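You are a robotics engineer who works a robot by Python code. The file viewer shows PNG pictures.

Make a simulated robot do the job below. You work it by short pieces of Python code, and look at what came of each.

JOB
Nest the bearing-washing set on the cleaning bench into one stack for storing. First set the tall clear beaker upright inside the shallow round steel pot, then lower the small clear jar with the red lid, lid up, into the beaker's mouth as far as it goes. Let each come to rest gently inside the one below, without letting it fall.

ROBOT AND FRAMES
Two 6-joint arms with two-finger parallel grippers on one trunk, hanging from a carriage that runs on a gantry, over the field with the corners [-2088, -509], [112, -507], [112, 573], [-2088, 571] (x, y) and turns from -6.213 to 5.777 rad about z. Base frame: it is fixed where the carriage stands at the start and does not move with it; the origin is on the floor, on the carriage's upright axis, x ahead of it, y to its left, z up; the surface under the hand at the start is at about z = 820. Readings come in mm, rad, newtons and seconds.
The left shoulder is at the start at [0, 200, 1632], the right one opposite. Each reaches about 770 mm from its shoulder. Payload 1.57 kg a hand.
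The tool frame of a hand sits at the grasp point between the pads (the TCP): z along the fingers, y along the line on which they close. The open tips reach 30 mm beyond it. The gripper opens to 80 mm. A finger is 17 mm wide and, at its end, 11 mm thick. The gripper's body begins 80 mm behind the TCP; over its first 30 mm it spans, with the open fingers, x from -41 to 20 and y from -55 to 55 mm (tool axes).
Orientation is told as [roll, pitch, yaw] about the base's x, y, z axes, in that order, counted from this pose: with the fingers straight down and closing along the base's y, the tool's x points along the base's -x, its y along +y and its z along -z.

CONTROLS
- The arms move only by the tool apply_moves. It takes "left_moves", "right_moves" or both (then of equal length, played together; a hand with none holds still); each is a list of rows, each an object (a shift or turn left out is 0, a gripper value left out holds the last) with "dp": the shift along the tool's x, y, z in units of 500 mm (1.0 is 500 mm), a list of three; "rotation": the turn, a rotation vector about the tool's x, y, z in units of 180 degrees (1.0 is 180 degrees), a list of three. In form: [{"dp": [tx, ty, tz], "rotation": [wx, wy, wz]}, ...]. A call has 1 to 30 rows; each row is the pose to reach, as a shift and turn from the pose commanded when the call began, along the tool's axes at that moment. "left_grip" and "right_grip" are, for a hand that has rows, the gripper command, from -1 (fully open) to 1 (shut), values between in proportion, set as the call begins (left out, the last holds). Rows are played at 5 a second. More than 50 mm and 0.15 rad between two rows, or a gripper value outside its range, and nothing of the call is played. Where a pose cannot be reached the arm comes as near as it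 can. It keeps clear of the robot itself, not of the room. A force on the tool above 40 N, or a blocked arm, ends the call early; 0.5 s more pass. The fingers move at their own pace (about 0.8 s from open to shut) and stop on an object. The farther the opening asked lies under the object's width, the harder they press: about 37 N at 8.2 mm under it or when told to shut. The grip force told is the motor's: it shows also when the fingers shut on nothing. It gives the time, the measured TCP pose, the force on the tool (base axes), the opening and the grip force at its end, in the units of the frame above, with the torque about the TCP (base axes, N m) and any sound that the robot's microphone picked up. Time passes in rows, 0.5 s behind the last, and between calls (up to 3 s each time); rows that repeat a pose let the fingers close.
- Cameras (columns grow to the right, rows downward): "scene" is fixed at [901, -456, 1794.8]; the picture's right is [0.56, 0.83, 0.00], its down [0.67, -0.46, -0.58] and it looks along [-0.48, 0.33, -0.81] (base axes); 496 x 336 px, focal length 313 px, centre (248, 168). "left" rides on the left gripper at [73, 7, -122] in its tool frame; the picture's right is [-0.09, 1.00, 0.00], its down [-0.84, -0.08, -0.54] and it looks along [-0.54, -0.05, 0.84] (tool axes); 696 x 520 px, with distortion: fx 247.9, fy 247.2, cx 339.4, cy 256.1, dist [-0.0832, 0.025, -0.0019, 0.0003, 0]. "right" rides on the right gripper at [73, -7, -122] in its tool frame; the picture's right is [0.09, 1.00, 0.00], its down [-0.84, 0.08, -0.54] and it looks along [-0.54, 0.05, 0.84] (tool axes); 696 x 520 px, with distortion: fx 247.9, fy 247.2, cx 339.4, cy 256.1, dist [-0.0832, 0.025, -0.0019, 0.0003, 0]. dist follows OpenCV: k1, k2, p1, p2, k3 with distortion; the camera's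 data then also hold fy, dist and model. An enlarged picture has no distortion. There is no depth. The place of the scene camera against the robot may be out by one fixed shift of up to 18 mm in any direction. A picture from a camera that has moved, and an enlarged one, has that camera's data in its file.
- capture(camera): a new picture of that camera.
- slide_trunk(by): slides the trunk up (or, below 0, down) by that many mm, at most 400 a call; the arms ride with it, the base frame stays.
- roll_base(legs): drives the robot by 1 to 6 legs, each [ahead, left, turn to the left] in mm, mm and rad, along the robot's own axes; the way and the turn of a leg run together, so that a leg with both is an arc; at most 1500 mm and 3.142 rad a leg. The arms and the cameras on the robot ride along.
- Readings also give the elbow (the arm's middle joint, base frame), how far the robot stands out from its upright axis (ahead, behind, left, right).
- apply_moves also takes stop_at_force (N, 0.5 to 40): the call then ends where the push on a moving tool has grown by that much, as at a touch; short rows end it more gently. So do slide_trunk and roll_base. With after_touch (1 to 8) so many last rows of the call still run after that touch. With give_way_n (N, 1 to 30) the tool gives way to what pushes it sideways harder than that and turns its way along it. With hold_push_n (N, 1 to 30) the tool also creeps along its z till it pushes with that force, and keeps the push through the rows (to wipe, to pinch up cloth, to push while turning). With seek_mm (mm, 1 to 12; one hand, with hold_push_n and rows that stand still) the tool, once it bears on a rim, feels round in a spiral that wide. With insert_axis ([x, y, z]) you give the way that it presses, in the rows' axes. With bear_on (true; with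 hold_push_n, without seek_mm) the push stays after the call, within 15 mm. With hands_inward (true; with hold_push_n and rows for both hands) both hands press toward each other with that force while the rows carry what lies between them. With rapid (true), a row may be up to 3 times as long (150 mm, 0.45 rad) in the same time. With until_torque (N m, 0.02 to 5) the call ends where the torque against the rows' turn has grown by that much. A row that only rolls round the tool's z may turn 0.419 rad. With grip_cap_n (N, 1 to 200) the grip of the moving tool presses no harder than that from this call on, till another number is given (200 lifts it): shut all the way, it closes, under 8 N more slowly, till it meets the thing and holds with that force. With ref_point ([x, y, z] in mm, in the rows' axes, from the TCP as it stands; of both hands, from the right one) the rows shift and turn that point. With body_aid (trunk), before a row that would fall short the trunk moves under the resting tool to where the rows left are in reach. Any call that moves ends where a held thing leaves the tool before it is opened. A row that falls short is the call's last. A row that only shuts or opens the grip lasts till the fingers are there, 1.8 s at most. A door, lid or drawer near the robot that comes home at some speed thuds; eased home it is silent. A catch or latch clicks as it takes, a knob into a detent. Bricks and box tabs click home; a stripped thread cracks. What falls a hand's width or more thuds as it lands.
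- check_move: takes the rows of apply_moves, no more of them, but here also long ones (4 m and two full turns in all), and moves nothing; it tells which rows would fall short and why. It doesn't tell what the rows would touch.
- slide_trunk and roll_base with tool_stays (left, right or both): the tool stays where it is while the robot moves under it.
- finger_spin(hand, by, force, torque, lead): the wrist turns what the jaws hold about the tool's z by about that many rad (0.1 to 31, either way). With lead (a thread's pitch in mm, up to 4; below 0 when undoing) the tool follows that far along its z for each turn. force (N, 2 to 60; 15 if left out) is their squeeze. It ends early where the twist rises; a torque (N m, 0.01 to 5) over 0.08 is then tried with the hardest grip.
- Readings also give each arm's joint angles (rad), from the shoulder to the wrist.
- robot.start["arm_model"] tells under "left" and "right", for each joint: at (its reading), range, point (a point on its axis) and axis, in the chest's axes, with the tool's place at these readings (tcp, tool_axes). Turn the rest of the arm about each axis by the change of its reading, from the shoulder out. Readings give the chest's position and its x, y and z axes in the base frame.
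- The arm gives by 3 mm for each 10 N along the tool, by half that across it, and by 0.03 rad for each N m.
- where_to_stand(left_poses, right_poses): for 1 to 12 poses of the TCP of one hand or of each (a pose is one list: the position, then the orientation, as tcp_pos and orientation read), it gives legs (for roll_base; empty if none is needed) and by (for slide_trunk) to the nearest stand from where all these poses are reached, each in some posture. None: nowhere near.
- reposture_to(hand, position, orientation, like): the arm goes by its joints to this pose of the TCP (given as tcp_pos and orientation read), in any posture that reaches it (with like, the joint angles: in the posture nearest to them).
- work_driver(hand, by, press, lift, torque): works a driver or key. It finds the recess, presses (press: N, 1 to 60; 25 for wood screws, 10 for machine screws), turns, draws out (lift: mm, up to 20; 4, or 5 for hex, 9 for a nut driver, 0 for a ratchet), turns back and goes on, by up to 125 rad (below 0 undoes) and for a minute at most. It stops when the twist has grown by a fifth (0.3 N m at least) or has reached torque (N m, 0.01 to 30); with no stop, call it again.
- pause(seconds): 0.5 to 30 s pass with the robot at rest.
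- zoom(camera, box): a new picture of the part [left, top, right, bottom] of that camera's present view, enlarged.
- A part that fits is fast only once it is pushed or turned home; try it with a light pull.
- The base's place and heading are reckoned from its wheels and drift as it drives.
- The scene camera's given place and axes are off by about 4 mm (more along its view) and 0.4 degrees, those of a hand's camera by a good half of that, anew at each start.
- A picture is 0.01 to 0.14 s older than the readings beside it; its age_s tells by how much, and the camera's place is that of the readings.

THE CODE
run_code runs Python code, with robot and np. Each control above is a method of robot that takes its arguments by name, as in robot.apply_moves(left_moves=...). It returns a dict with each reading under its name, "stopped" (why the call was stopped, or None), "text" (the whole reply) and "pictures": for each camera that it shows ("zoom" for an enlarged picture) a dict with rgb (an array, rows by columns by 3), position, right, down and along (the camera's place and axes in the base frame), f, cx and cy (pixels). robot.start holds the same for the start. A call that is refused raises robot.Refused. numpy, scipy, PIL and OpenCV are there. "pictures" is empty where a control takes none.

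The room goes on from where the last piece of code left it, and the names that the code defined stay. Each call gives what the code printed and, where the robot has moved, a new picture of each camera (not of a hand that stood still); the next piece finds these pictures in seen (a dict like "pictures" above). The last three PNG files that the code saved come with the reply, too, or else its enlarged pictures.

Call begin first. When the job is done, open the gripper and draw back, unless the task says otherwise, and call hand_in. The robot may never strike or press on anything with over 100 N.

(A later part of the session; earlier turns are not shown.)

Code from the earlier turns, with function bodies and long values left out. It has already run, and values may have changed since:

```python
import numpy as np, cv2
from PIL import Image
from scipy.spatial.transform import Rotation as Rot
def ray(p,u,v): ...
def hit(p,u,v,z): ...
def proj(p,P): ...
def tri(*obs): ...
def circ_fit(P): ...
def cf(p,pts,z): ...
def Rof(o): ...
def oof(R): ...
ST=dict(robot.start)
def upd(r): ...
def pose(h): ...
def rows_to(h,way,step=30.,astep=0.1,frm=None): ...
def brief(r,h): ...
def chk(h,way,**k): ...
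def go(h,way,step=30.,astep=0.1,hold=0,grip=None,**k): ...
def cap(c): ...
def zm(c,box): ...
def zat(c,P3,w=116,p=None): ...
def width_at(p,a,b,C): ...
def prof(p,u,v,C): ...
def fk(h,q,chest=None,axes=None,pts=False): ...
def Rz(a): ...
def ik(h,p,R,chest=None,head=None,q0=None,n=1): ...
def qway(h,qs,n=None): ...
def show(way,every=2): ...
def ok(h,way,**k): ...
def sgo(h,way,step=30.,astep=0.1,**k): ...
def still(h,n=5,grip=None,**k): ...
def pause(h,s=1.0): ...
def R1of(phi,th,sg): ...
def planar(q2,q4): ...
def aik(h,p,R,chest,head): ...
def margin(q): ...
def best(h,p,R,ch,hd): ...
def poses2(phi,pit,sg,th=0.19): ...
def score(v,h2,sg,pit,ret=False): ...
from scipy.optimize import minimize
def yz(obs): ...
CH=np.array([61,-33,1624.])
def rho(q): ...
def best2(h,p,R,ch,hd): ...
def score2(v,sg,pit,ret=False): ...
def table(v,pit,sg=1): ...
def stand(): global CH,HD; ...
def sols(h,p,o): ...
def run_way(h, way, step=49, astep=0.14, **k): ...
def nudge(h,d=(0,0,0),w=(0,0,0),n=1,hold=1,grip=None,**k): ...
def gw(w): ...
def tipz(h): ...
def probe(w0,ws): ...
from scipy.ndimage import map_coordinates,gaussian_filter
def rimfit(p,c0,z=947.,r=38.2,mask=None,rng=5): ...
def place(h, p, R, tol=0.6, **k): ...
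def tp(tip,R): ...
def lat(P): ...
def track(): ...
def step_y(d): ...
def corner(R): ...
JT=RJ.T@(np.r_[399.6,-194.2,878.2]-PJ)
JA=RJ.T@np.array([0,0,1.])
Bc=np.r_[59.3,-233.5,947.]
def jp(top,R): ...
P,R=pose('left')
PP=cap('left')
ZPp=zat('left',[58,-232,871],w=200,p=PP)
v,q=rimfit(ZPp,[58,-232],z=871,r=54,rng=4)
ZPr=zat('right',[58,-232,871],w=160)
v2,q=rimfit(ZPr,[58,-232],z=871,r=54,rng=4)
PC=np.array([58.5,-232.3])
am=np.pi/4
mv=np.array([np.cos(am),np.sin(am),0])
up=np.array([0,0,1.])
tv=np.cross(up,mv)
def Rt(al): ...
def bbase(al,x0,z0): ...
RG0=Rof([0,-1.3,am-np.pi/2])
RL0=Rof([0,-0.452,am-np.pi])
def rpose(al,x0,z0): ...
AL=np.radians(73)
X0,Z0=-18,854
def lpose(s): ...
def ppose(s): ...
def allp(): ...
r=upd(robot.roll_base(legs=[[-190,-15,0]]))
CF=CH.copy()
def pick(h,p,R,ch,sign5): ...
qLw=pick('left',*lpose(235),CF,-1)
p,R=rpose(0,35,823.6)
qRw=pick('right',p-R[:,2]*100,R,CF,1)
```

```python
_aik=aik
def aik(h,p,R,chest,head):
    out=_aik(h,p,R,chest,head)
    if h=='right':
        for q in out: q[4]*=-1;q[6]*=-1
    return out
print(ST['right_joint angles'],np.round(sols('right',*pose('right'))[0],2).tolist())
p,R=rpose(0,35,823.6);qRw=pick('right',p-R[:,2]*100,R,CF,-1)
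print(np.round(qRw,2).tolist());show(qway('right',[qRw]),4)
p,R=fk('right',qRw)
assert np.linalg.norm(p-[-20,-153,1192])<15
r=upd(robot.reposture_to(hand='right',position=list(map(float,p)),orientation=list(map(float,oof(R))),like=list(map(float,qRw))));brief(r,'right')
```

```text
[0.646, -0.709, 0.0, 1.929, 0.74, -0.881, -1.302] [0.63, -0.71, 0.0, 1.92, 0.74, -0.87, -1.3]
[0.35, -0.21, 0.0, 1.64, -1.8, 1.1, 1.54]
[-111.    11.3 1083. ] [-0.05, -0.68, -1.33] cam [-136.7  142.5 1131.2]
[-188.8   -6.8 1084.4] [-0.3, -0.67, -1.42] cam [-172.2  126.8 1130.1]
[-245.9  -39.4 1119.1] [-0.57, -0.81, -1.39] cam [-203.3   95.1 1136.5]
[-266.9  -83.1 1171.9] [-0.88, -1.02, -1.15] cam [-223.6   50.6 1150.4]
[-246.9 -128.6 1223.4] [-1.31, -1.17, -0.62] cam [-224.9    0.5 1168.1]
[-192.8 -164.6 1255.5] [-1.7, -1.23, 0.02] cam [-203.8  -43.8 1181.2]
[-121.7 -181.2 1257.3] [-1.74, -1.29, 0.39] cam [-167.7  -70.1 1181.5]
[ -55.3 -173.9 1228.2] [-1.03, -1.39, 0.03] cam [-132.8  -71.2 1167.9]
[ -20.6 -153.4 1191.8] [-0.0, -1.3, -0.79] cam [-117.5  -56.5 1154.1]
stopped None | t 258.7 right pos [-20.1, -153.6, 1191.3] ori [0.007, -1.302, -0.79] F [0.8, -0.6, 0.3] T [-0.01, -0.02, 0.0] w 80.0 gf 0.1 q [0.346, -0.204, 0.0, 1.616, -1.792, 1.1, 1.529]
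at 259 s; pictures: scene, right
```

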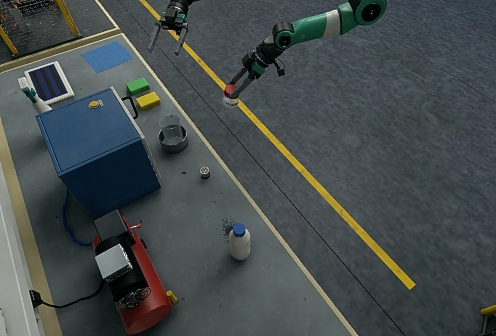

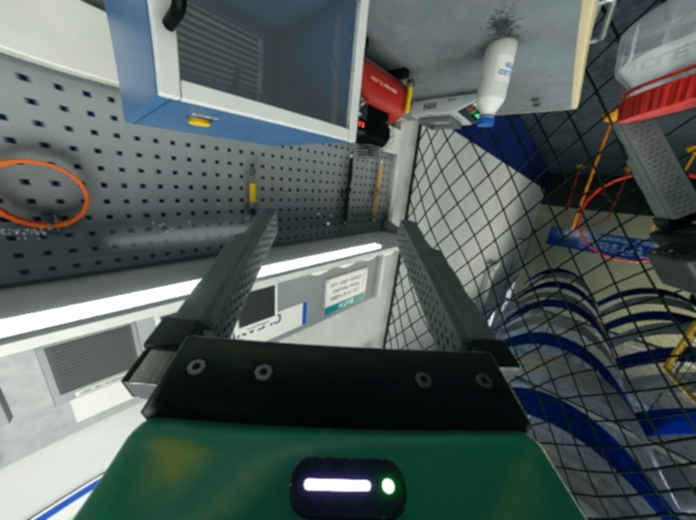

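```python
r=still('left',3,grip=1,grip_cap_n=30)
ZJ9=zm('left',[250,120,430,260])
p,R=fk('left',qLw)
r=upd(robot.reposture_to(hand='left',position=list(map(float,p)),orientation=list(map(float,oof(R))),like=list(map(float,qLw))));brief(r,'left')
pause('left',1.0)
ZJ10=zm('left',[250,120,430,260])
```

```text
stopped None | t 259.3 left pos [184.2, -10.4, 1099.8] ori [0.004, -0.699, -2.055] F [-0.7, -0.1, -0.6] T [0.02, -0.01, 0.02] w 51.4 gf 28.7 q [-0.527, -0.586, 0.0, 1.948, -0.042, -0.661, 0.059]
Traceback (most recent call last):
  File "code69", line 4, in <module>
    r=upd(robot.reposture_to(hand='left',position=list(map(float,p)),orientation=list(map(float,oof(R))),like=list(map(float,qLw))));brief(r,'left')
          ~~~~~~~~~~~~~~~~~~^^^^^^^^^^^^^^^^^^^^^^^^^^^^^^^^^^^^^^^^^^^^^^^^^^^^^^^^^^^^^^^^^^^^^^^^^^^^^^^^^^^^^^^^^^^^^^^^^^^^^^^
Refused: it found no way there; nothing moved
at 259 s; pictures: scene, 315_zoom.png
```

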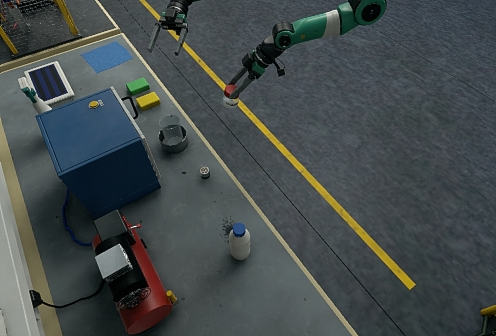

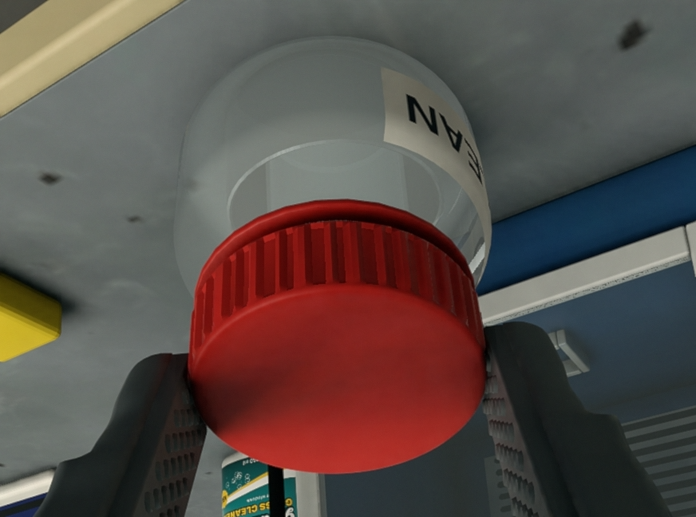

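```python
q0=np.array(ST['left_joint angles'])
q1=np.array([-0.45,-0.35,0,1.35,q0[4],0.6,q0[6]])
way=qway('left',[q1]);show(way,3)
print(ok('left',way,step=49,astep=.14))
way2=qway('left',[q1,qLw]);show(way2[len(way):],3)
rr=robot.check_move(left_moves=rows_to('left',way2[1::2]+[way2[-1]],step=200,astep=1));print(rr['text'])
```

```text
[ 176.8  -22.7 1101.4] [0.0, -0.76, -2.05] cam [ 240.2   98.8 1139.3]
[ 162.6  -52.2 1109.9] [-0.01, -0.94, -2.04] cam [ 227.6   73.6 1122.8]
[ 152.1  -76.2 1123.8] [-0.03, -1.12, -2.01] cam [ 216.4   50.  1111.2]
[ 145.7  -93.9 1142.1] [-0.07, -1.3, -1.97] cam [ 207.1   28.6 1104.4]
[ 143.3 -104.9 1163.7] [-0.24, -1.48, -1.8] cam [ 199.8   10.1 1102.2]
[ 143.8 -108.4 1179.4] [-2.45, -1.53, 0.42] cam [ 196.1   -0.5 1102.9]
True
[ 153.8 -114.2 1190.9] [-3.04, -1.49, 1.02] cam [ 203.4  -10.  1107.8]
[ 177.  -121.7 1217.9] [2.97, -1.35, 1.3] cam [ 224.8  -30.2 1120. ]
[ 191.5 -118.6 1230.1] [2.86, -1.27, 1.35] cam [ 244.6  -38.2 1125.5]
[ 200.9 -108.5 1226.5] [2.79, -1.27, 1.32] cam [ 263.1  -34.3 1122.5]
[ 209.2  -92.3 1209.7] [2.85, -1.34, 1.15] cam [ 281.1  -18.1 1112. ]
[ 215.6  -77.5 1193.7] [-3.14, -1.42, 0.79] cam [ 292.8   -0.2 1102.7]
every row is in reach
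at 259 s; pictures: scene
```

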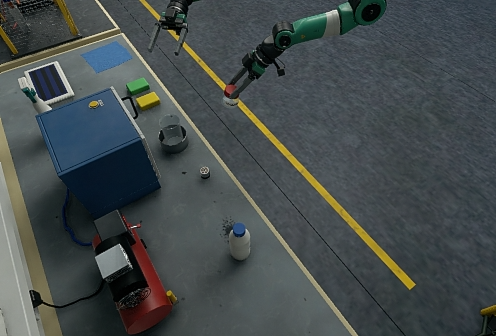

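```python
r=run_way('left',way,step=12,astep=.04)
pause('left',1.0)
ZJ10=zm('left',[250,120,430,260])
```

```text
stopped None | t 265.8 left pos [142.6, -109.7, 1179.1] ori [-2.459, -1.529, 0.426] F [1.3, 1.0, -0.3] T [0.0, 0.03, -0.02] w 51.4 gf 28.4 q [-0.466, -0.344, 0.0, 1.346, -0.005, 0.6, 0.031]
pause F [-0.4, -0.5, -0.2] T [0.04, -0.01, -0.01] pos [142.7, -109.6, 1178.9] w 51.4
at 267 s; pictures: scene, left, 324_zoom.png
```

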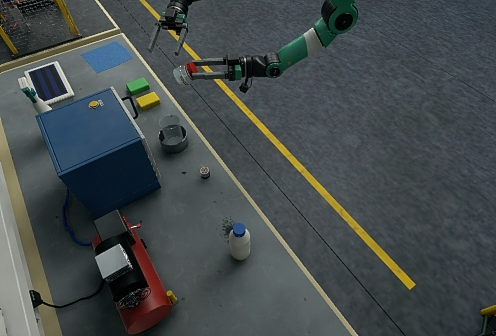

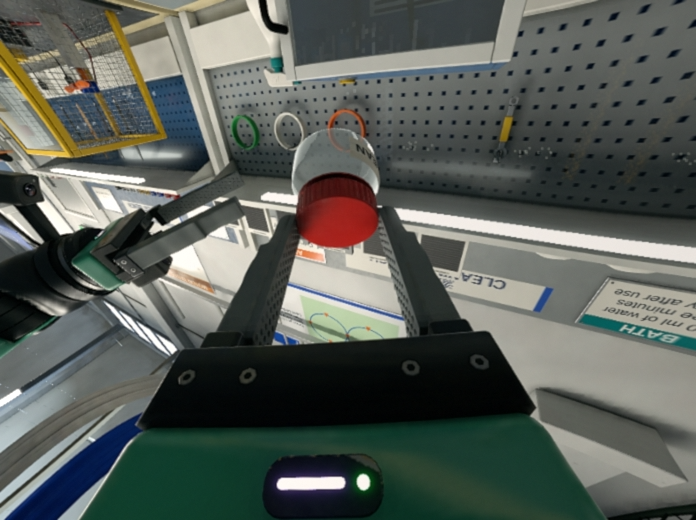

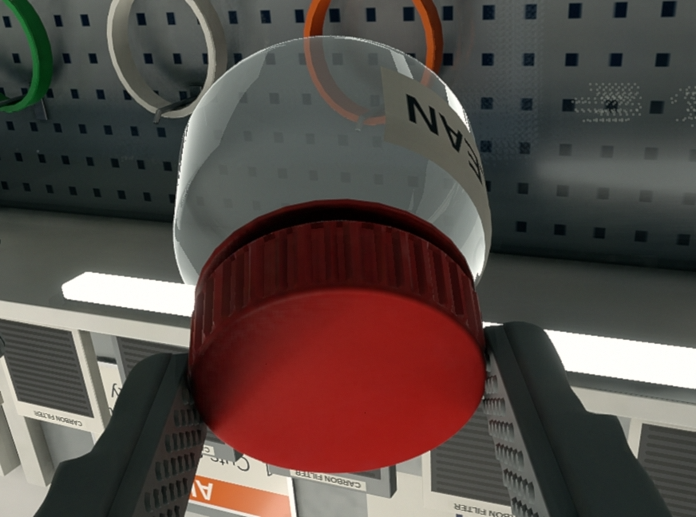

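```python
p,R=lpose(240);dz=CH[2]-1385
r=run_way('left',[(p+[0,0,dz],R)],step=10,astep=.04)
r=upd(robot.slide_trunk(by=-float(dz),stop_at_force=8));brief(r,'left');brief(r,'right');stand();print(CH)
PR12=cap('right');ZB12=zat('right',[59,-231,900],w=230,p=PR12)
```

```text
stopped None | t 269.1 left pos [220.6, -72.7, 1192.5] ori [3.123, -1.413, 0.795] F [0.6, -0.2, -0.2] T [-0.03, -0.01, 0.01] w 51.4 gf 28.6 q [0.67, -0.223, 0.0, 1.18, -1.388, 1.581, 0.948]
stopped None | t 284.4 left pos [219.8, -72.8, 956.5] ori [3.133, -1.418, 0.789] F [0.1, -0.5, 0.1] T [0.04, 0.02, 0.0] w 51.4 gf 28.9 q [0.67, -0.232, 0.0, 1.197, -1.386, 1.574, 0.956]
stopped None | t 284.4 right pos [-21.0, -153.2, 955.9] ori [0.002, -1.303, -0.786] F [0.1, 0.2, 1.3] T [-0.01, 0.02, 0.0] w 80.0 gf 0.0 q [0.349, -0.206, 0.0, 1.627, -1.796, 1.105, 1.536]
[  92.2  189.7 1386.8]
at 284 s; pictures: scene, right, left, 330_zoom.png
```

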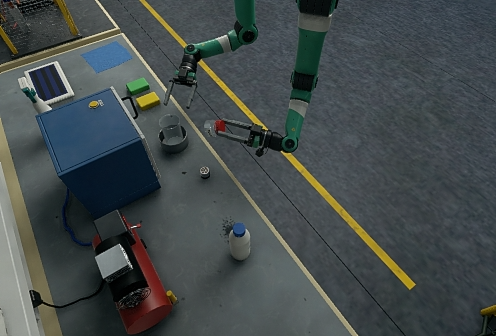

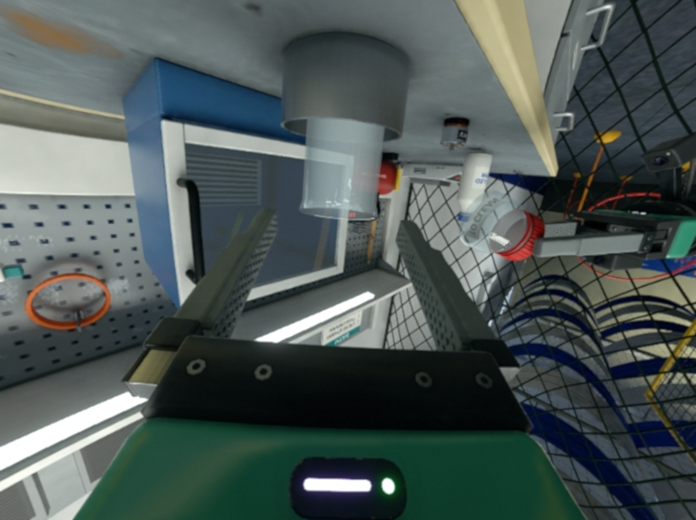

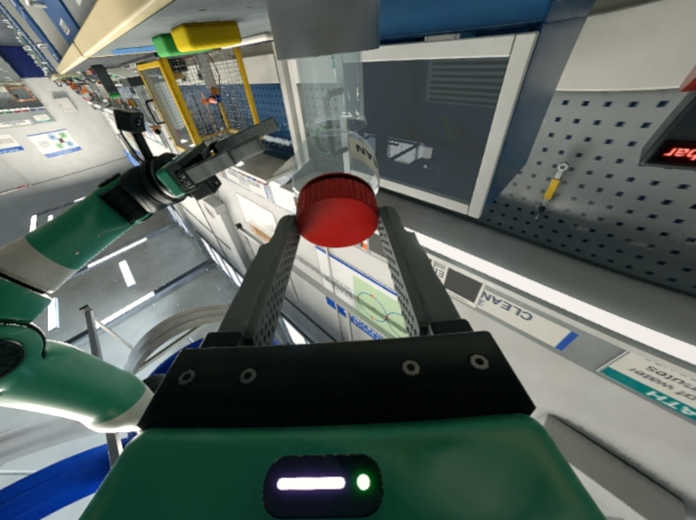

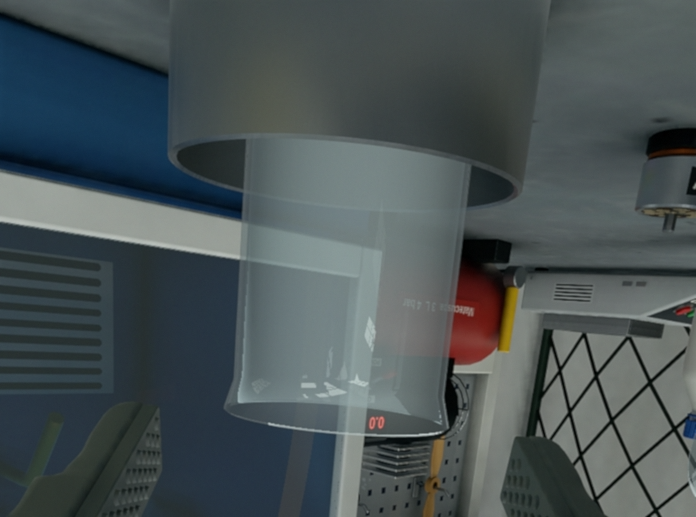

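```python
C=[59,-232]
print('beaker',[prof(ZB12,*uv,C) for uv in[(246,150),(470,175),(236,370),(445,400),(224,406),(449,432)]])
print('pot',[prof(ZB12,*uv,C) for uv in[(167,155),(523,190)]])
PL12=seen['left']
ZL12=zm('left',[235,5,415,140])
print(ZL12['position'])
```

```text
beaker [(-34.0, 868.9), (36.5, 869.8), (-34.1, 935.3), (37.9, 938.9), (-37.6, 947.6), (40.7, 949.4)]
pot [(-57.5, 873.9), (53.1, 873.6)]
[301.9  -1.7 866. ]
at 284 s; pictures: 332_zoom.png
```

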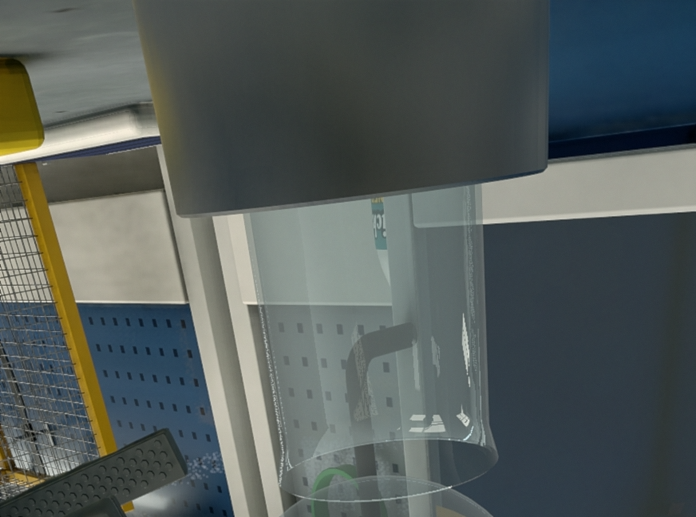

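```python
a=[prof(ZL12,*uv,C) for uv in[(243,215),(481,186),(277,470),(491,430),(281,486),(498,455)]];print('beaker',a)
b=[prof(ZL12,*uv,C) for uv in[(177,214),(548,169)]];print('pot',b)
fv=np.array([np.cos(am-np.pi/2),np.sin(am-np.pi/2),0])
bf=np.mean([x[0] for x in a]);pf=np.mean([x[0] for x in b])
BE=np.r_[C,0]+mv*2.9+fv*bf;PC=(np.r_[C,0]+mv*-0.9+fv*pf)[:2];print(BE,PC)
pg=np.r_[BE[:2],823.6+99]-RG0[:,2]*16
r=place('right',pg-RG0[:,2]*62-[0,0,4],RG0,step=10)
ZB13=zat('right',np.r_[BE[:2],920],w=230)
```

```text
beaker [(-36.3, 873.3), (34.8, 873.3), (-39.1, 941.8), (36.3, 937.0), (-38.7, 947.1), (38.6, 944.8)]
pot [(-55.3, 871.2), (54.1, 871.2)]
[  60.5 -229.4    0. ] [  57.9 -232.2]
stopped None | t 286.0 right pos [5.8, -177.0, 938.6] ori [-0.008, -1.298, -0.777] F [0.1, -0.3, 0.2] T [-0.01, -0.01, 0.01] w 80.0 gf 0.1 q [0.187, -0.136, 0.0, 1.494, -1.756, 0.935, 1.503]
stopped None | t 286.8 right pos [8.4, -175.3, 937.9] ori [-0.005, -1.295, -0.779] F [0.5, 0.9, -0.8] T [0.02, 0.01, 0.01] w 80.0 gf 0.1 q [0.18, -0.141, 0.0, 1.503, -1.759, 0.929, 1.51]
stopped None | t 287.3 right pos [7.4, -176.5, 939.4] ori [-0.003, -1.295, -0.781] F [-1.0, -0.8, -0.2] T [0.05, 0.0, 0.01] w 80.0 gf 0.1 q [0.185, -0.141, 0.0, 1.506, -1.763, 0.934, 1.513]
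at 287 s; pictures: scene, right, 338_zoom.png
```

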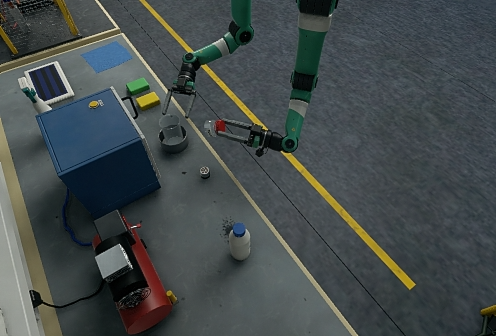

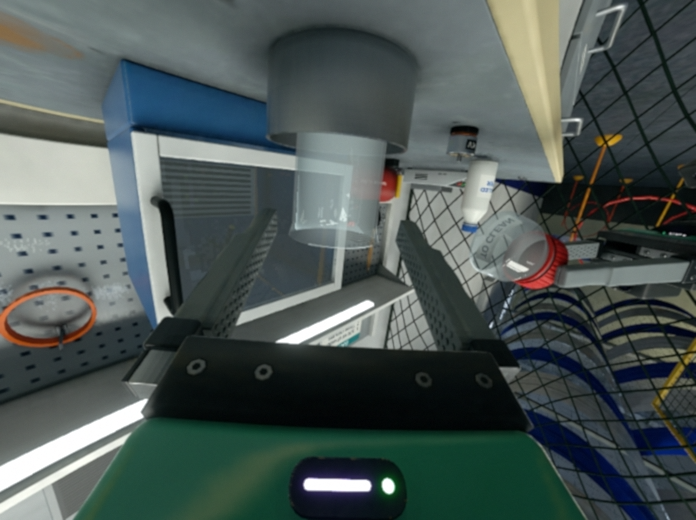

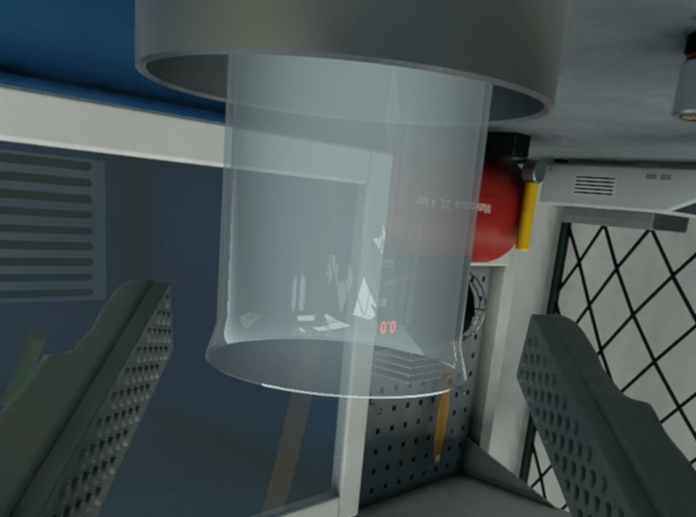

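```python
r=sgo('right',[(pg-fv*50,RG0),(pg,RG0)],step=5,hold=1,stop_at_force=3)
P,R=pose('right');print(P-pg)
ZB14=zm('right',[220,60,460,330])
ZL14=zm('left',[200,20,400,170])
```

```text
stopped None | t 290.7 right pos [51.6, -218.6, 926.2] ori [0.001, -1.305, -0.787] F [-0.4, 0.4, 0.3] T [-0.01, -0.01, 0.04] w 80.0 gf 0.1 q [-0.014, 0.007, 0.0, 1.286, -1.665, 0.735, 1.45]
[ 2.  -0.1 -0.7]
at 291 s; pictures: scene, right, 342_zoom.png, 343_zoom.png
```

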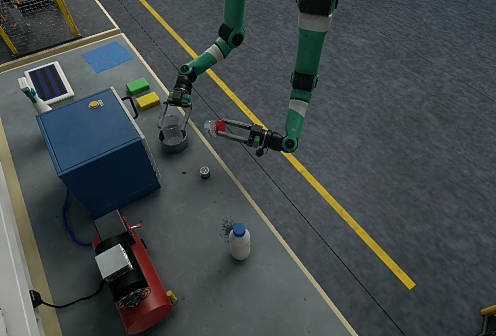

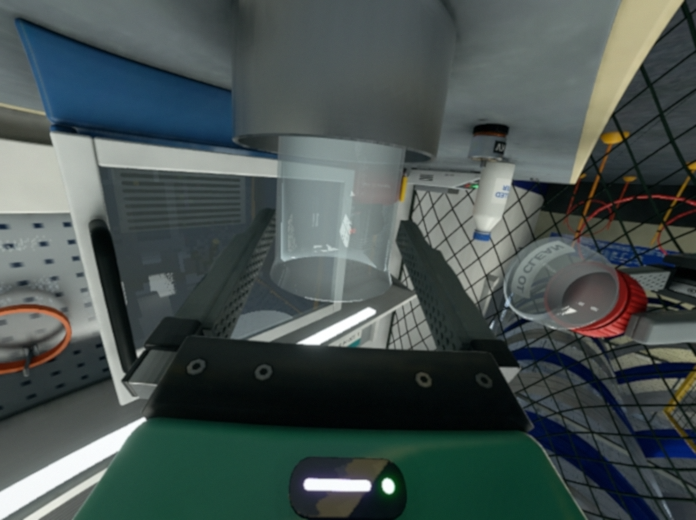

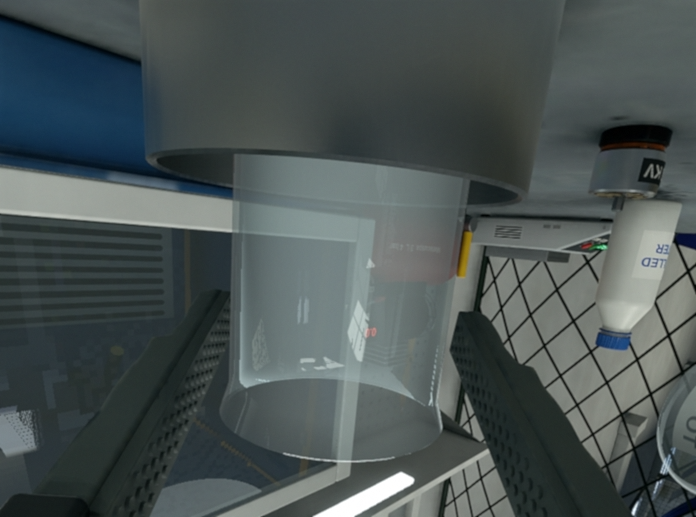

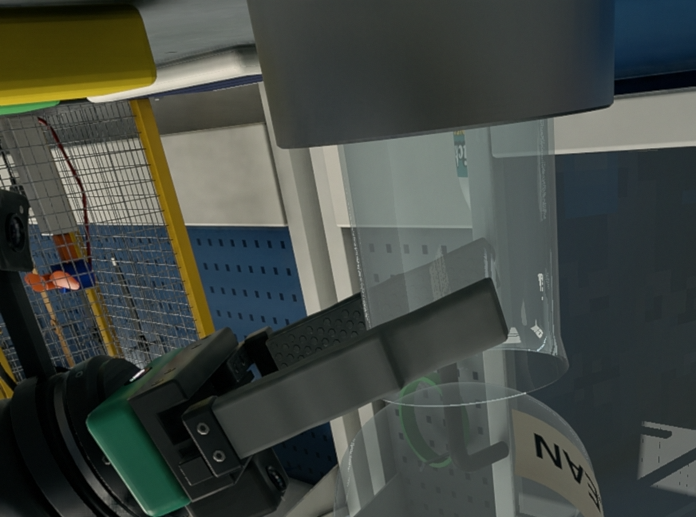

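```python
r=still('right',8,grip=1,grip_cap_n=26)
PG,RGm=pose('right')
BE2=np.r_[BE[:2],823.6];BE2=BE2+mv*((PG+RGm[:,2]*16-BE2)@mv)
BT=RGm.T@(BE2-PG);RBt=RGm.T.copy();print('base in tool',BT)
def rpose(al,x0,z0): R=Rt(al)@RGm;return bbase(al,x0,z0)-R@BT,R
# point clouds in the beaker's frame (base centre, upright)
ang=np.linspace(0,2*np.pi,72,endpoint=False)
cloud=[np.c_[rr*np.cos(ang),rr*np.sin(ang),np.full(72,s)] for s,rr in[(s,35+s*.008) for s in np.arange(0,112,2)]+[(118,37.3),(123.5,38.8)]]
fp=[]
for zt in np.arange(-80,31,3):
    t=11.5 if zt>-2 else 16
    for x in(-8.5,0,8.5):
        for y in(35,35+t,-35,-35-t): fp.append(RGm@(np.array([x,y,zt])-BT))
cloud=np.vstack(cloud+[np.array(fp)])
def clr(al,x0,z0):
    Q=cloud@Rt(al).T+bbase(al,x0,z0);rr=np.hypot(Q[:,0]-PC[0],Q[:,1]-PC[1])
    dr=np.maximum(np.maximum(52.3-rr,rr-55.5),0);dzz=np.maximum(Q[:,2]-871.5,0)
    return np.hypot(dr,dzz).min()
KEY=[]
for a_ in(0,5,10,15,20,25,30,35,40,45,50,55,60,65,70,73):
    al=np.radians(a_)
    for z0 in np.arange(828,880,1.):
        xs=np.arange(-35,40,1.);c=np.array([clr(al,x,z0) for x in xs])
        if c.max()>=4.5: KEY.append((a_,xs[c.argmax()],z0,round(c.max(),1)));break
print([tuple(map(float,k)) for k in KEY])
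```

```text
stopped None | t 293.1 right pos [51.5, -218.8, 926.2] ori [0.006, -1.303, -0.791] F [-0.8, -0.7, -0.3] T [-0.01, 0.01, 0.01] w 70.2 gf 21.4 q [-0.014, 0.009, 0.0, 1.285, -1.663, 0.735, 1.449]
base in tool [95.3 -0.2 40.6]
[(0.0, 35.0, 828.0, 17.0), (5.0, 33.0, 828.0, 15.1), (10.0, 30.0, 828.0, 13.4), (15.0, 28.0, 828.0, 11.8), (20.0, 24.0, 828.0, 10.5), (25.0, 21.0, 828.0, 9.6), (30.0, 17.0, 828.0, 8.4), (35.0, 12.0, 828.0, 7.0), (40.0, 7.0, 828.0, 5.7), (45.0, 2.0, 829.0, 5.0), (50.0, -3.0, 832.0, 4.7), (55.0, -8.0, 836.0, 4.9), (60.0, -13.0, 840.0, 4.8), (65.0, -19.0, 844.0, 4.6), (70.0, -25.0, 849.0, 4.7), (73.0, -27.0, 853.0, 4.9)]
at 293 s; pictures: scene, right
```

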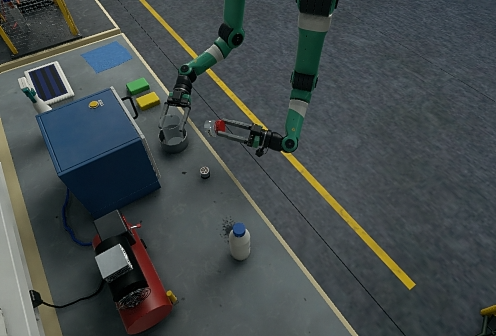

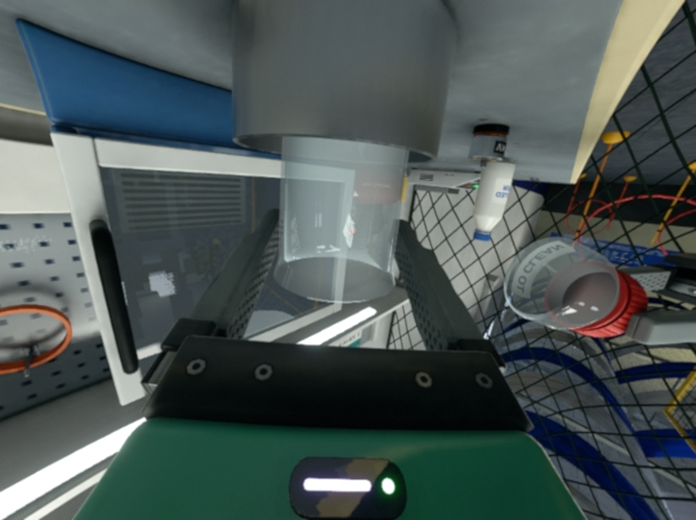

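```python
KEYS=[(0,35,828),(10,30,828),(20,24,828.5),(30,17,829),(40,7,830),(45,2,831),(50,-3,834),(55,-8,838),(60,-13,842),(65,-18,846.5),(70,-22,852),(73,-23,856)]
def kp(k): return rpose(np.radians(k[0]),k[1],k[2])
way=[kp(k) for k in KEYS[:6]]
r=sgo('right',way,step=5,astep=.036,stop_at_force=3.5)
ZS=zm('scene',[135,85,245,165])
```

```text
stopped None | t 298.6 right pos [83.1, -187.8, 929.2] ori [-1.308, -0.754, 0.409] F [0.6, 0.3, -1.3] T [-0.01, -0.03, 0.0] w 70.2 gf 21.5 q [-0.326, -0.138, 0.0, 1.372, -1.075, 0.288, 0.209]
at 299 s; pictures: scene, right, 349_zoom.png
```

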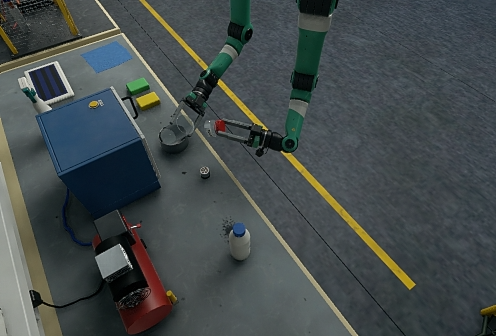

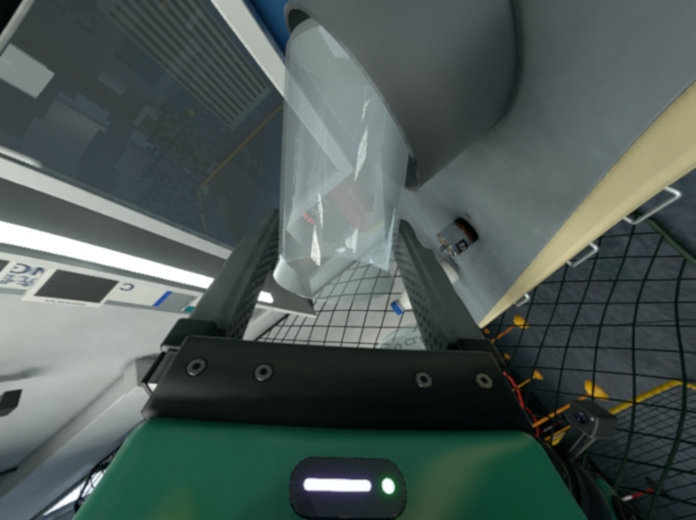

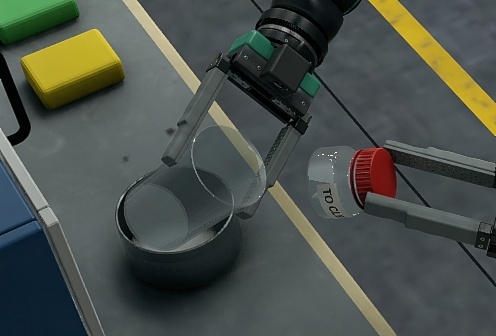

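```python
way=[kp(k) for k in KEYS[6:]]
r=sgo('right',way,step=4,astep=.024,stop_at_force=3.5)
def beaker():
    P,R=pose('right');return P+R@BT,R@RBt@up
bb_,ba=beaker();print('base',bb_,'axis',np.round(ba,3).tolist(),'tilt',np.degrees(np.arccos(ba[2])),'mouth',bb_+ba*123.5)
P,R=pose('left');print('jar top',P+R@JT,'bottom',P+R@JT-58.5*R@JA,np.round(R@JA,3).tolist())
ZS=zm('scene',[135,85,245,165])
PL15=cap('left');ZL15=zm('left',[215,20,455,200])
```

```text
stopped None | t 303.8 right pos [93.9, -176.5, 920.3] ori [-1.496, -0.285, 0.506] F [0.4, -0.2, -0.8] T [0.03, 0.02, -0.02] w 70.2 gf 22.0 q [-0.473, -0.099, 0.0, 1.155, -0.106, 0.445, -1.192]
base [  34.2 -255.8  890.8] axis [0.677, 0.677, 0.289] tilt 73.2263283403619 mouth [ 117.9 -172.2  926.4]
jar top [201.6 -88.5 957.8] bottom [ 161.9 -127.8  940.5] [0.679, 0.672, 0.296]
at 304 s; pictures: scene, right, 353_zoom.png, 355_zoom.png
```

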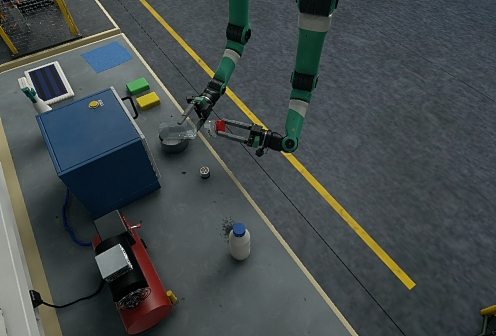

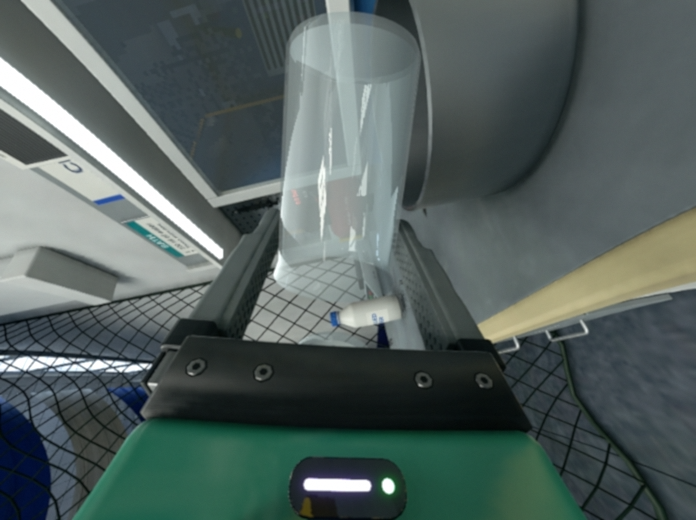

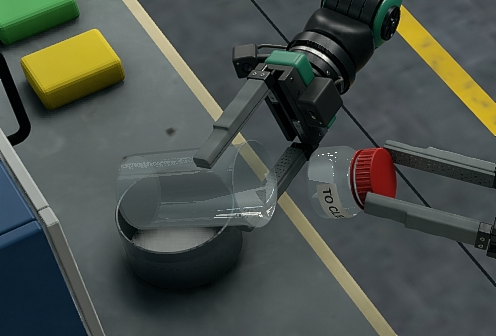

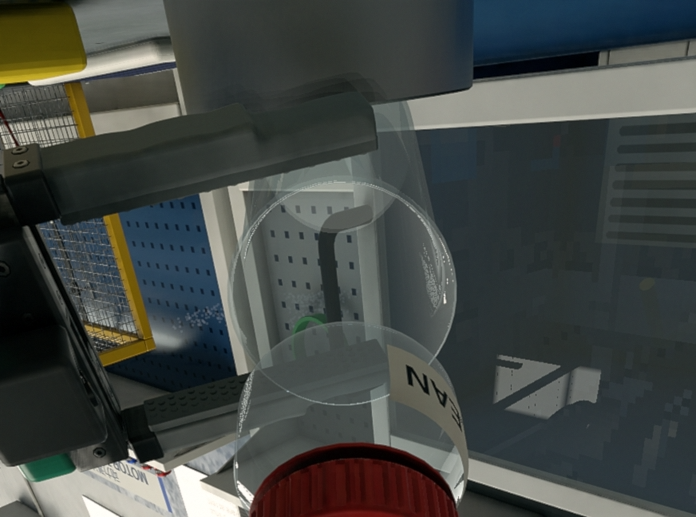

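```python
def rimfit3(p,c0,n,r=38.3,rng=4,mask=None):
    n=np.array(n,float)/np.linalg.norm(n);e1=fv-n*(fv@n);e1/=np.linalg.norm(e1);e2=np.cross(n,e1)
    g=gaussian_filter(p['rgb'].astype(float).mean(2),1.0);a=np.linspace(0,2*np.pi,180,endpoint=False);U=np.outer(np.cos(a),e1)+np.outer(np.sin(a),e2)
    cen=lambda v:np.array(c0)+v[0]*e1+v[1]*e2+v[2]*n
    def samp(c,rr):
        uv=proj(p,c+rr*U);return map_coordinates(g,[uv[:,1],uv[:,0]],order=1,mode='nearest')
    def sc(v):
        c=cen(v);return -np.tanh((samp(c,r)-np.maximum(samp(c,r+1.5),samp(c,r-1.5)))/8).mean()
    G=[(dx,dy,dn) for dx in np.arange(-rng,rng+.1,.8) for dy in np.arange(-rng-2,rng+2.1,.8) for dn in(-4,-2,0,2,4)]
    v=min(G,key=sc);s=minimize(sc,v,method='Nelder-Mead',options=dict(initial_simplex=np.array(v)+np.r_[np.zeros((1,3)),np.eye(3)*.4],xatol=.02,fatol=1e-4))
    return cen(s.x),-s.fun
def overlay(p,circles,name):
    img=p['rgb'].copy()
    for c,n,r,col in circles:
        n=np.array(n,float);e1=fv-n*(fv@n);e1/=np.linalg.norm(e1);e2=np.cross(n,e1)
        for a in np.linspace(0,2*np.pi,36,endpoint=False):
            uv=proj(p,c+r*(np.cos(a)*e1+np.sin(a)*e2))[0];cv2.circle(img,(int(round(uv[0])),int(round(uv[1]))),1,col,-1)
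    Image.fromarray(img).save(name)
Rl=Rt(AL)@RL0
top=bb_+ba*(123.5+58.5+7)
r=sgo('left',[(top-Rl@JT,Rl)],step=5,hold=1,stop_at_force=3)
ZL16=zm('left',[235,50,435,250])
P,R=pose('left');jt=P+R@JT;ja=R@JA;mouth=bb_+ba*123.5
c,q=rimfit3(ZL16,mouth,ba);nl=np.cross(ba,fv)
d=c-(jt-58.5*ja);print('rim - jar bottom: along',d@ba,'side',d@fv,'normal',d@nl,q,'nl',nl)
overlay(ZL16,[(c,ba,38.3,(255,255,0)),(jt,ja,26.3,(0,255,0)),(jt-54*ja,ja,30.8,(0,255,255))],'a.png')
Image.fromarray(zm('right',[240,190,440,350])['rgb']).save('b.png')
Image.fromarray(zm('scene',[165,105,235,152])['rgb']).save('c.png')
```

```text
stopped None | t 306.9 left pos [180.0, -113.7, 943.7] ori [3.133, -1.418, 0.791] F [0.0, 0.4, -0.4] T [-0.02, -0.01, 0.0] w 51.4 gf 29.0 q [0.302, -0.141, 0.0, 1.042, -1.145, 1.312, 0.806]
rim - jar bottom: along -7.848133610632561 side 0.02210524542197067 normal 0.8270919505098013 0.3767334485208303 nl [ 0.2  0.2 -1. ]
at 307 s; pictures: scene, left, a.png, b.png, c.png
```

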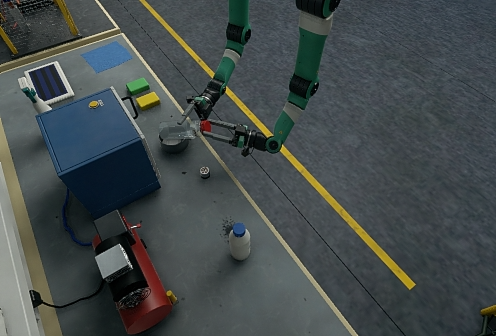

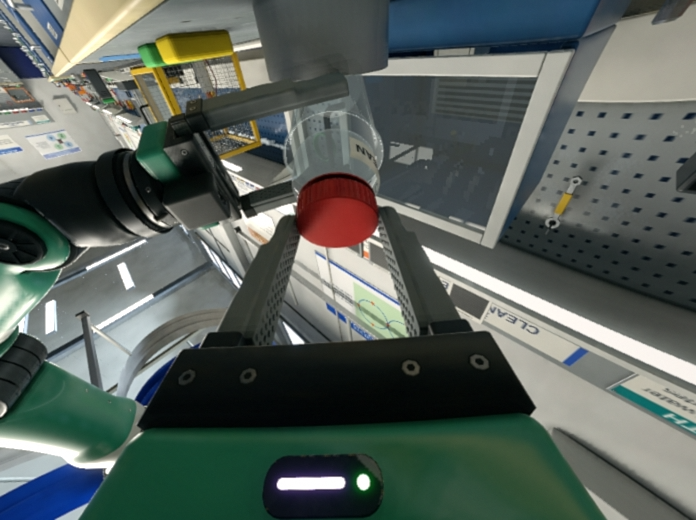

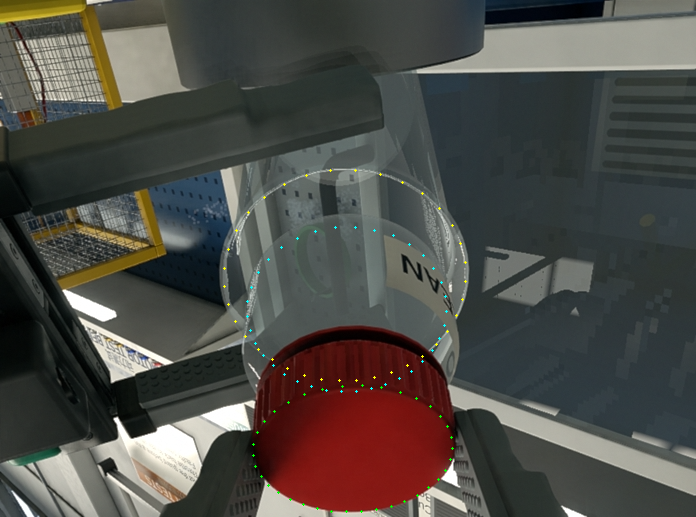

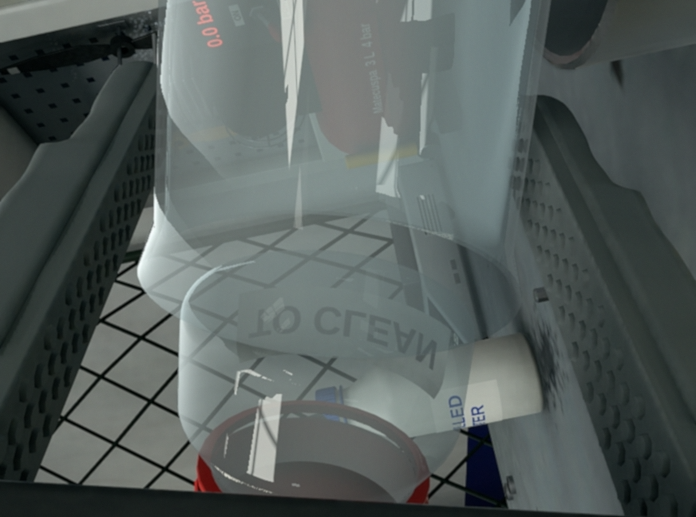

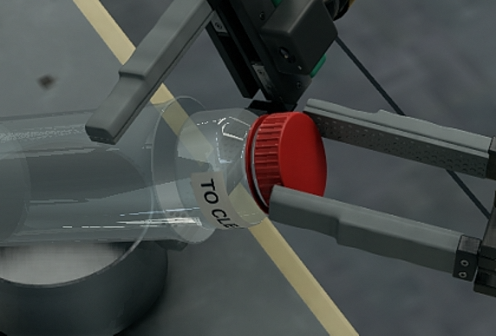

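```python
P,R=pose('left')
print(ok('left',[(P-ba*56+nl*0.8,R)],step=4))
r=nudge('left',-ba*28+nl*0.8,n=14,stop_at_force=2.5)
if not r['stopped']: r=nudge('left',-ba*27,n=18,stop_at_force=2.5)
ZL17=zm('left',[235,100,435,280])
P,R=pose('left');jt=P+R@JT;ja=R@JA
c,q=rimfit3(ZL17,mouth,ba)
d=c-jt;print('rim - lid top: along',d@ba,'side',d@fv,'normal',d@nl,q,'model',(mouth-jt)@ba,(mouth-jt)@fv,(mouth-jt)@nl)
overlay(ZL17,[(c,ba,38.3,(255,255,0)),(jt,ja,26.3,(0,255,0))],'a.png')
Image.fromarray(zm('right',[240,150,440,330])['rgb']).save('b.png')
Image.fromarray(zm('scene',[155,105,225,152])['rgb']).save('c.png')
```

```text
True
stopped None | t 310.3 left pos [161.8, -132.5, 934.5] ori [3.129, -1.414, 0.792] F [0.5, -0.2, -0.7] T [0.01, -0.02, 0.01] w 51.4 gf 28.5 q [0.159, -0.063, 0.0, 0.909, -1.023, 1.241, 0.702]
stopped None | t 314.2 left pos [144.0, -149.9, 927.8] ori [3.132, -1.413, 0.797] F [-0.4, 0.2, 0.0] T [-0.02, 0.04, -0.08] w 51.4 gf 28.9 q [0.044, 0.031, 0.0, 0.744, -0.899, 1.213, 0.585]
rim - lid top: along -14.310376138184688 side 0.9015917150264112 normal -1.212474231721861 0.11125849470407538 model -10.669795837923733 -1.1117015091919507 -0.19174372562651595
at 314 s; pictures: scene, left, a.png, b.png, c.png
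```

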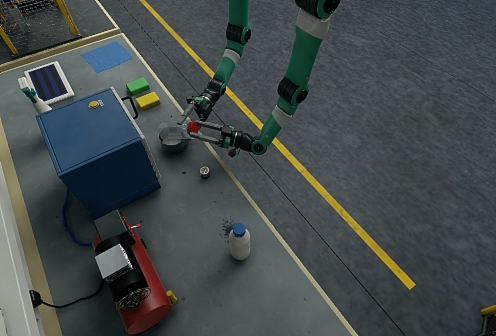

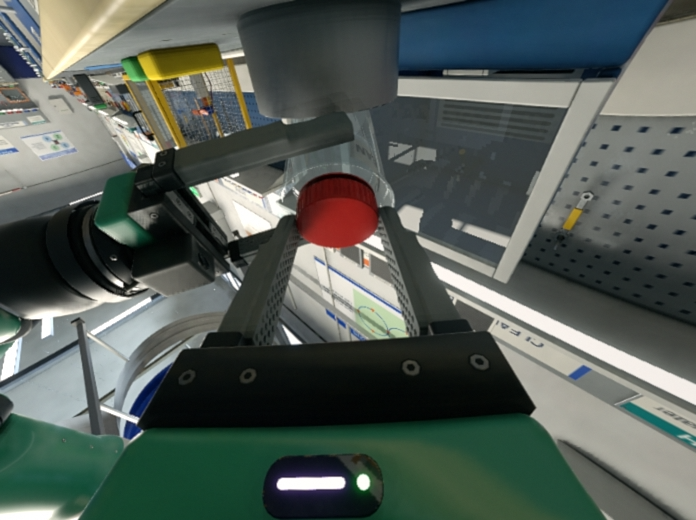

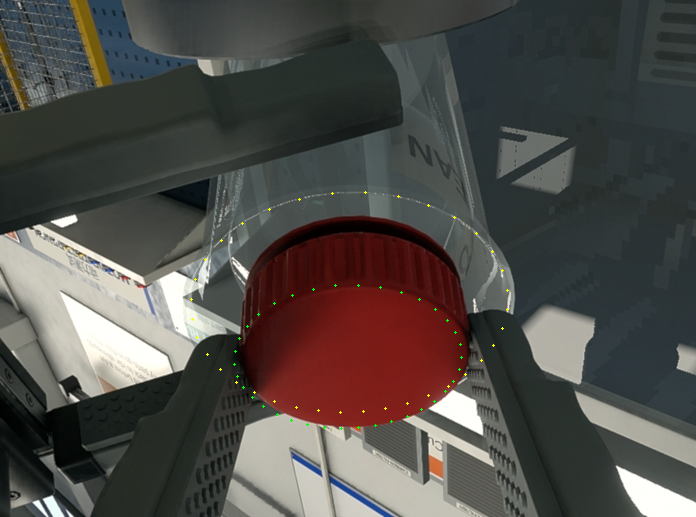

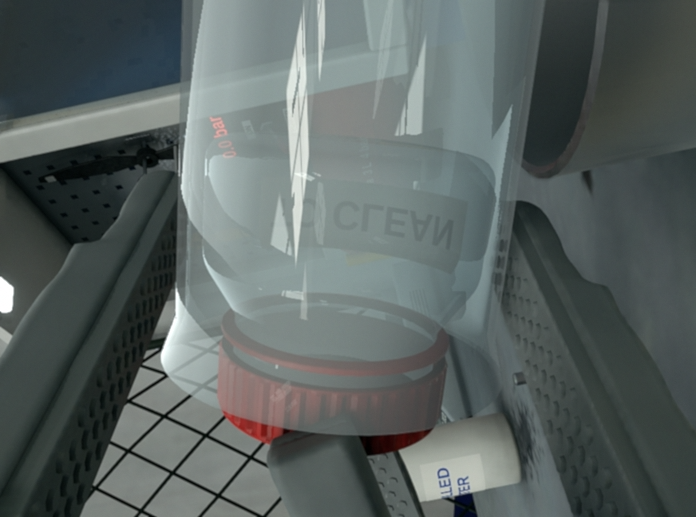

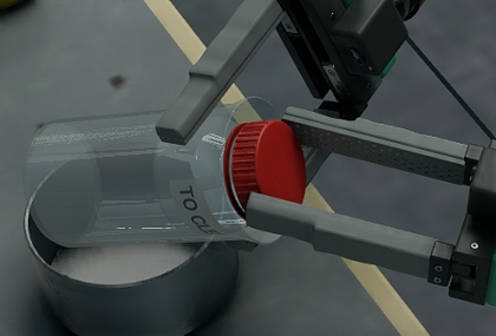

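```python
r=nudge('left',-ba*1.5+nl*3.2,n=8,stop_at_force=2)
pause('left',1.0)
Image.fromarray(zm('right',[240,150,440,330])['rgb']).save('a.png')
r=still('left',4,grip=1,grip_cap_n=4)
r=still('left',6,grip=gw(60));print([l for l in r['text'].split('\n') if 'sound' in l.lower() or 'heard' in l.lower()])
pause('left',1.0)
Image.fromarray(zm('right',[240,150,440,330])['rgb']).save('b.png')
Image.fromarray(zm('scene',[155,105,225,152])['rgb']).save('c.png')
```

```text
stopped stopped in row 8 (left hand): the force on the tool changed by as much as was asked; the commanded pose now lies on the row's line, as far along as the tool got | t 316.3 left pos [142.7, -150.0, 925.8] ori [3.132, -1.413, 0.799] F [-0.6, 0.3, 0.2] T [-0.04, 0.03, -0.02] w 51.4 gf 29.3 q [0.035, 0.038, 0.0, 0.721, -0.887, 1.216, 0.567]
pause F [-1.0, -0.3, 0.1] T [-0.02, 0.01, -0.1] pos [143.5, -149.8, 926.3] w 51.4
stopped None | t 318.3 left pos [143.4, -149.7, 926.3] ori [3.139, -1.413, 0.789] F [-1.3, 0.5, 0.7] T [0.0, 0.02, -0.04] w 52.2 gf 6.3 q [0.042, 0.042, 0.0, 0.717, -0.894, 1.222, 0.574]
stopped None | t 319.9 left pos [143.4, -149.7, 926.3] ori [3.139, -1.413, 0.789] F [-0.1, 0.3, 0.0] T [0.01, 0.01, -0.02] w 60.2 gf 0.0 q [0.042, 0.042, 0.0, 0.717, -0.894, 1.222, 0.574]
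[]
pause F [0.1, -0.4, -0.2] T [0.0, -0.02, 0.0] pos [143.4, -149.7, 926.3] w 60.2
at 321 s; pictures: scene, left, a.png, b.png, c.png
```

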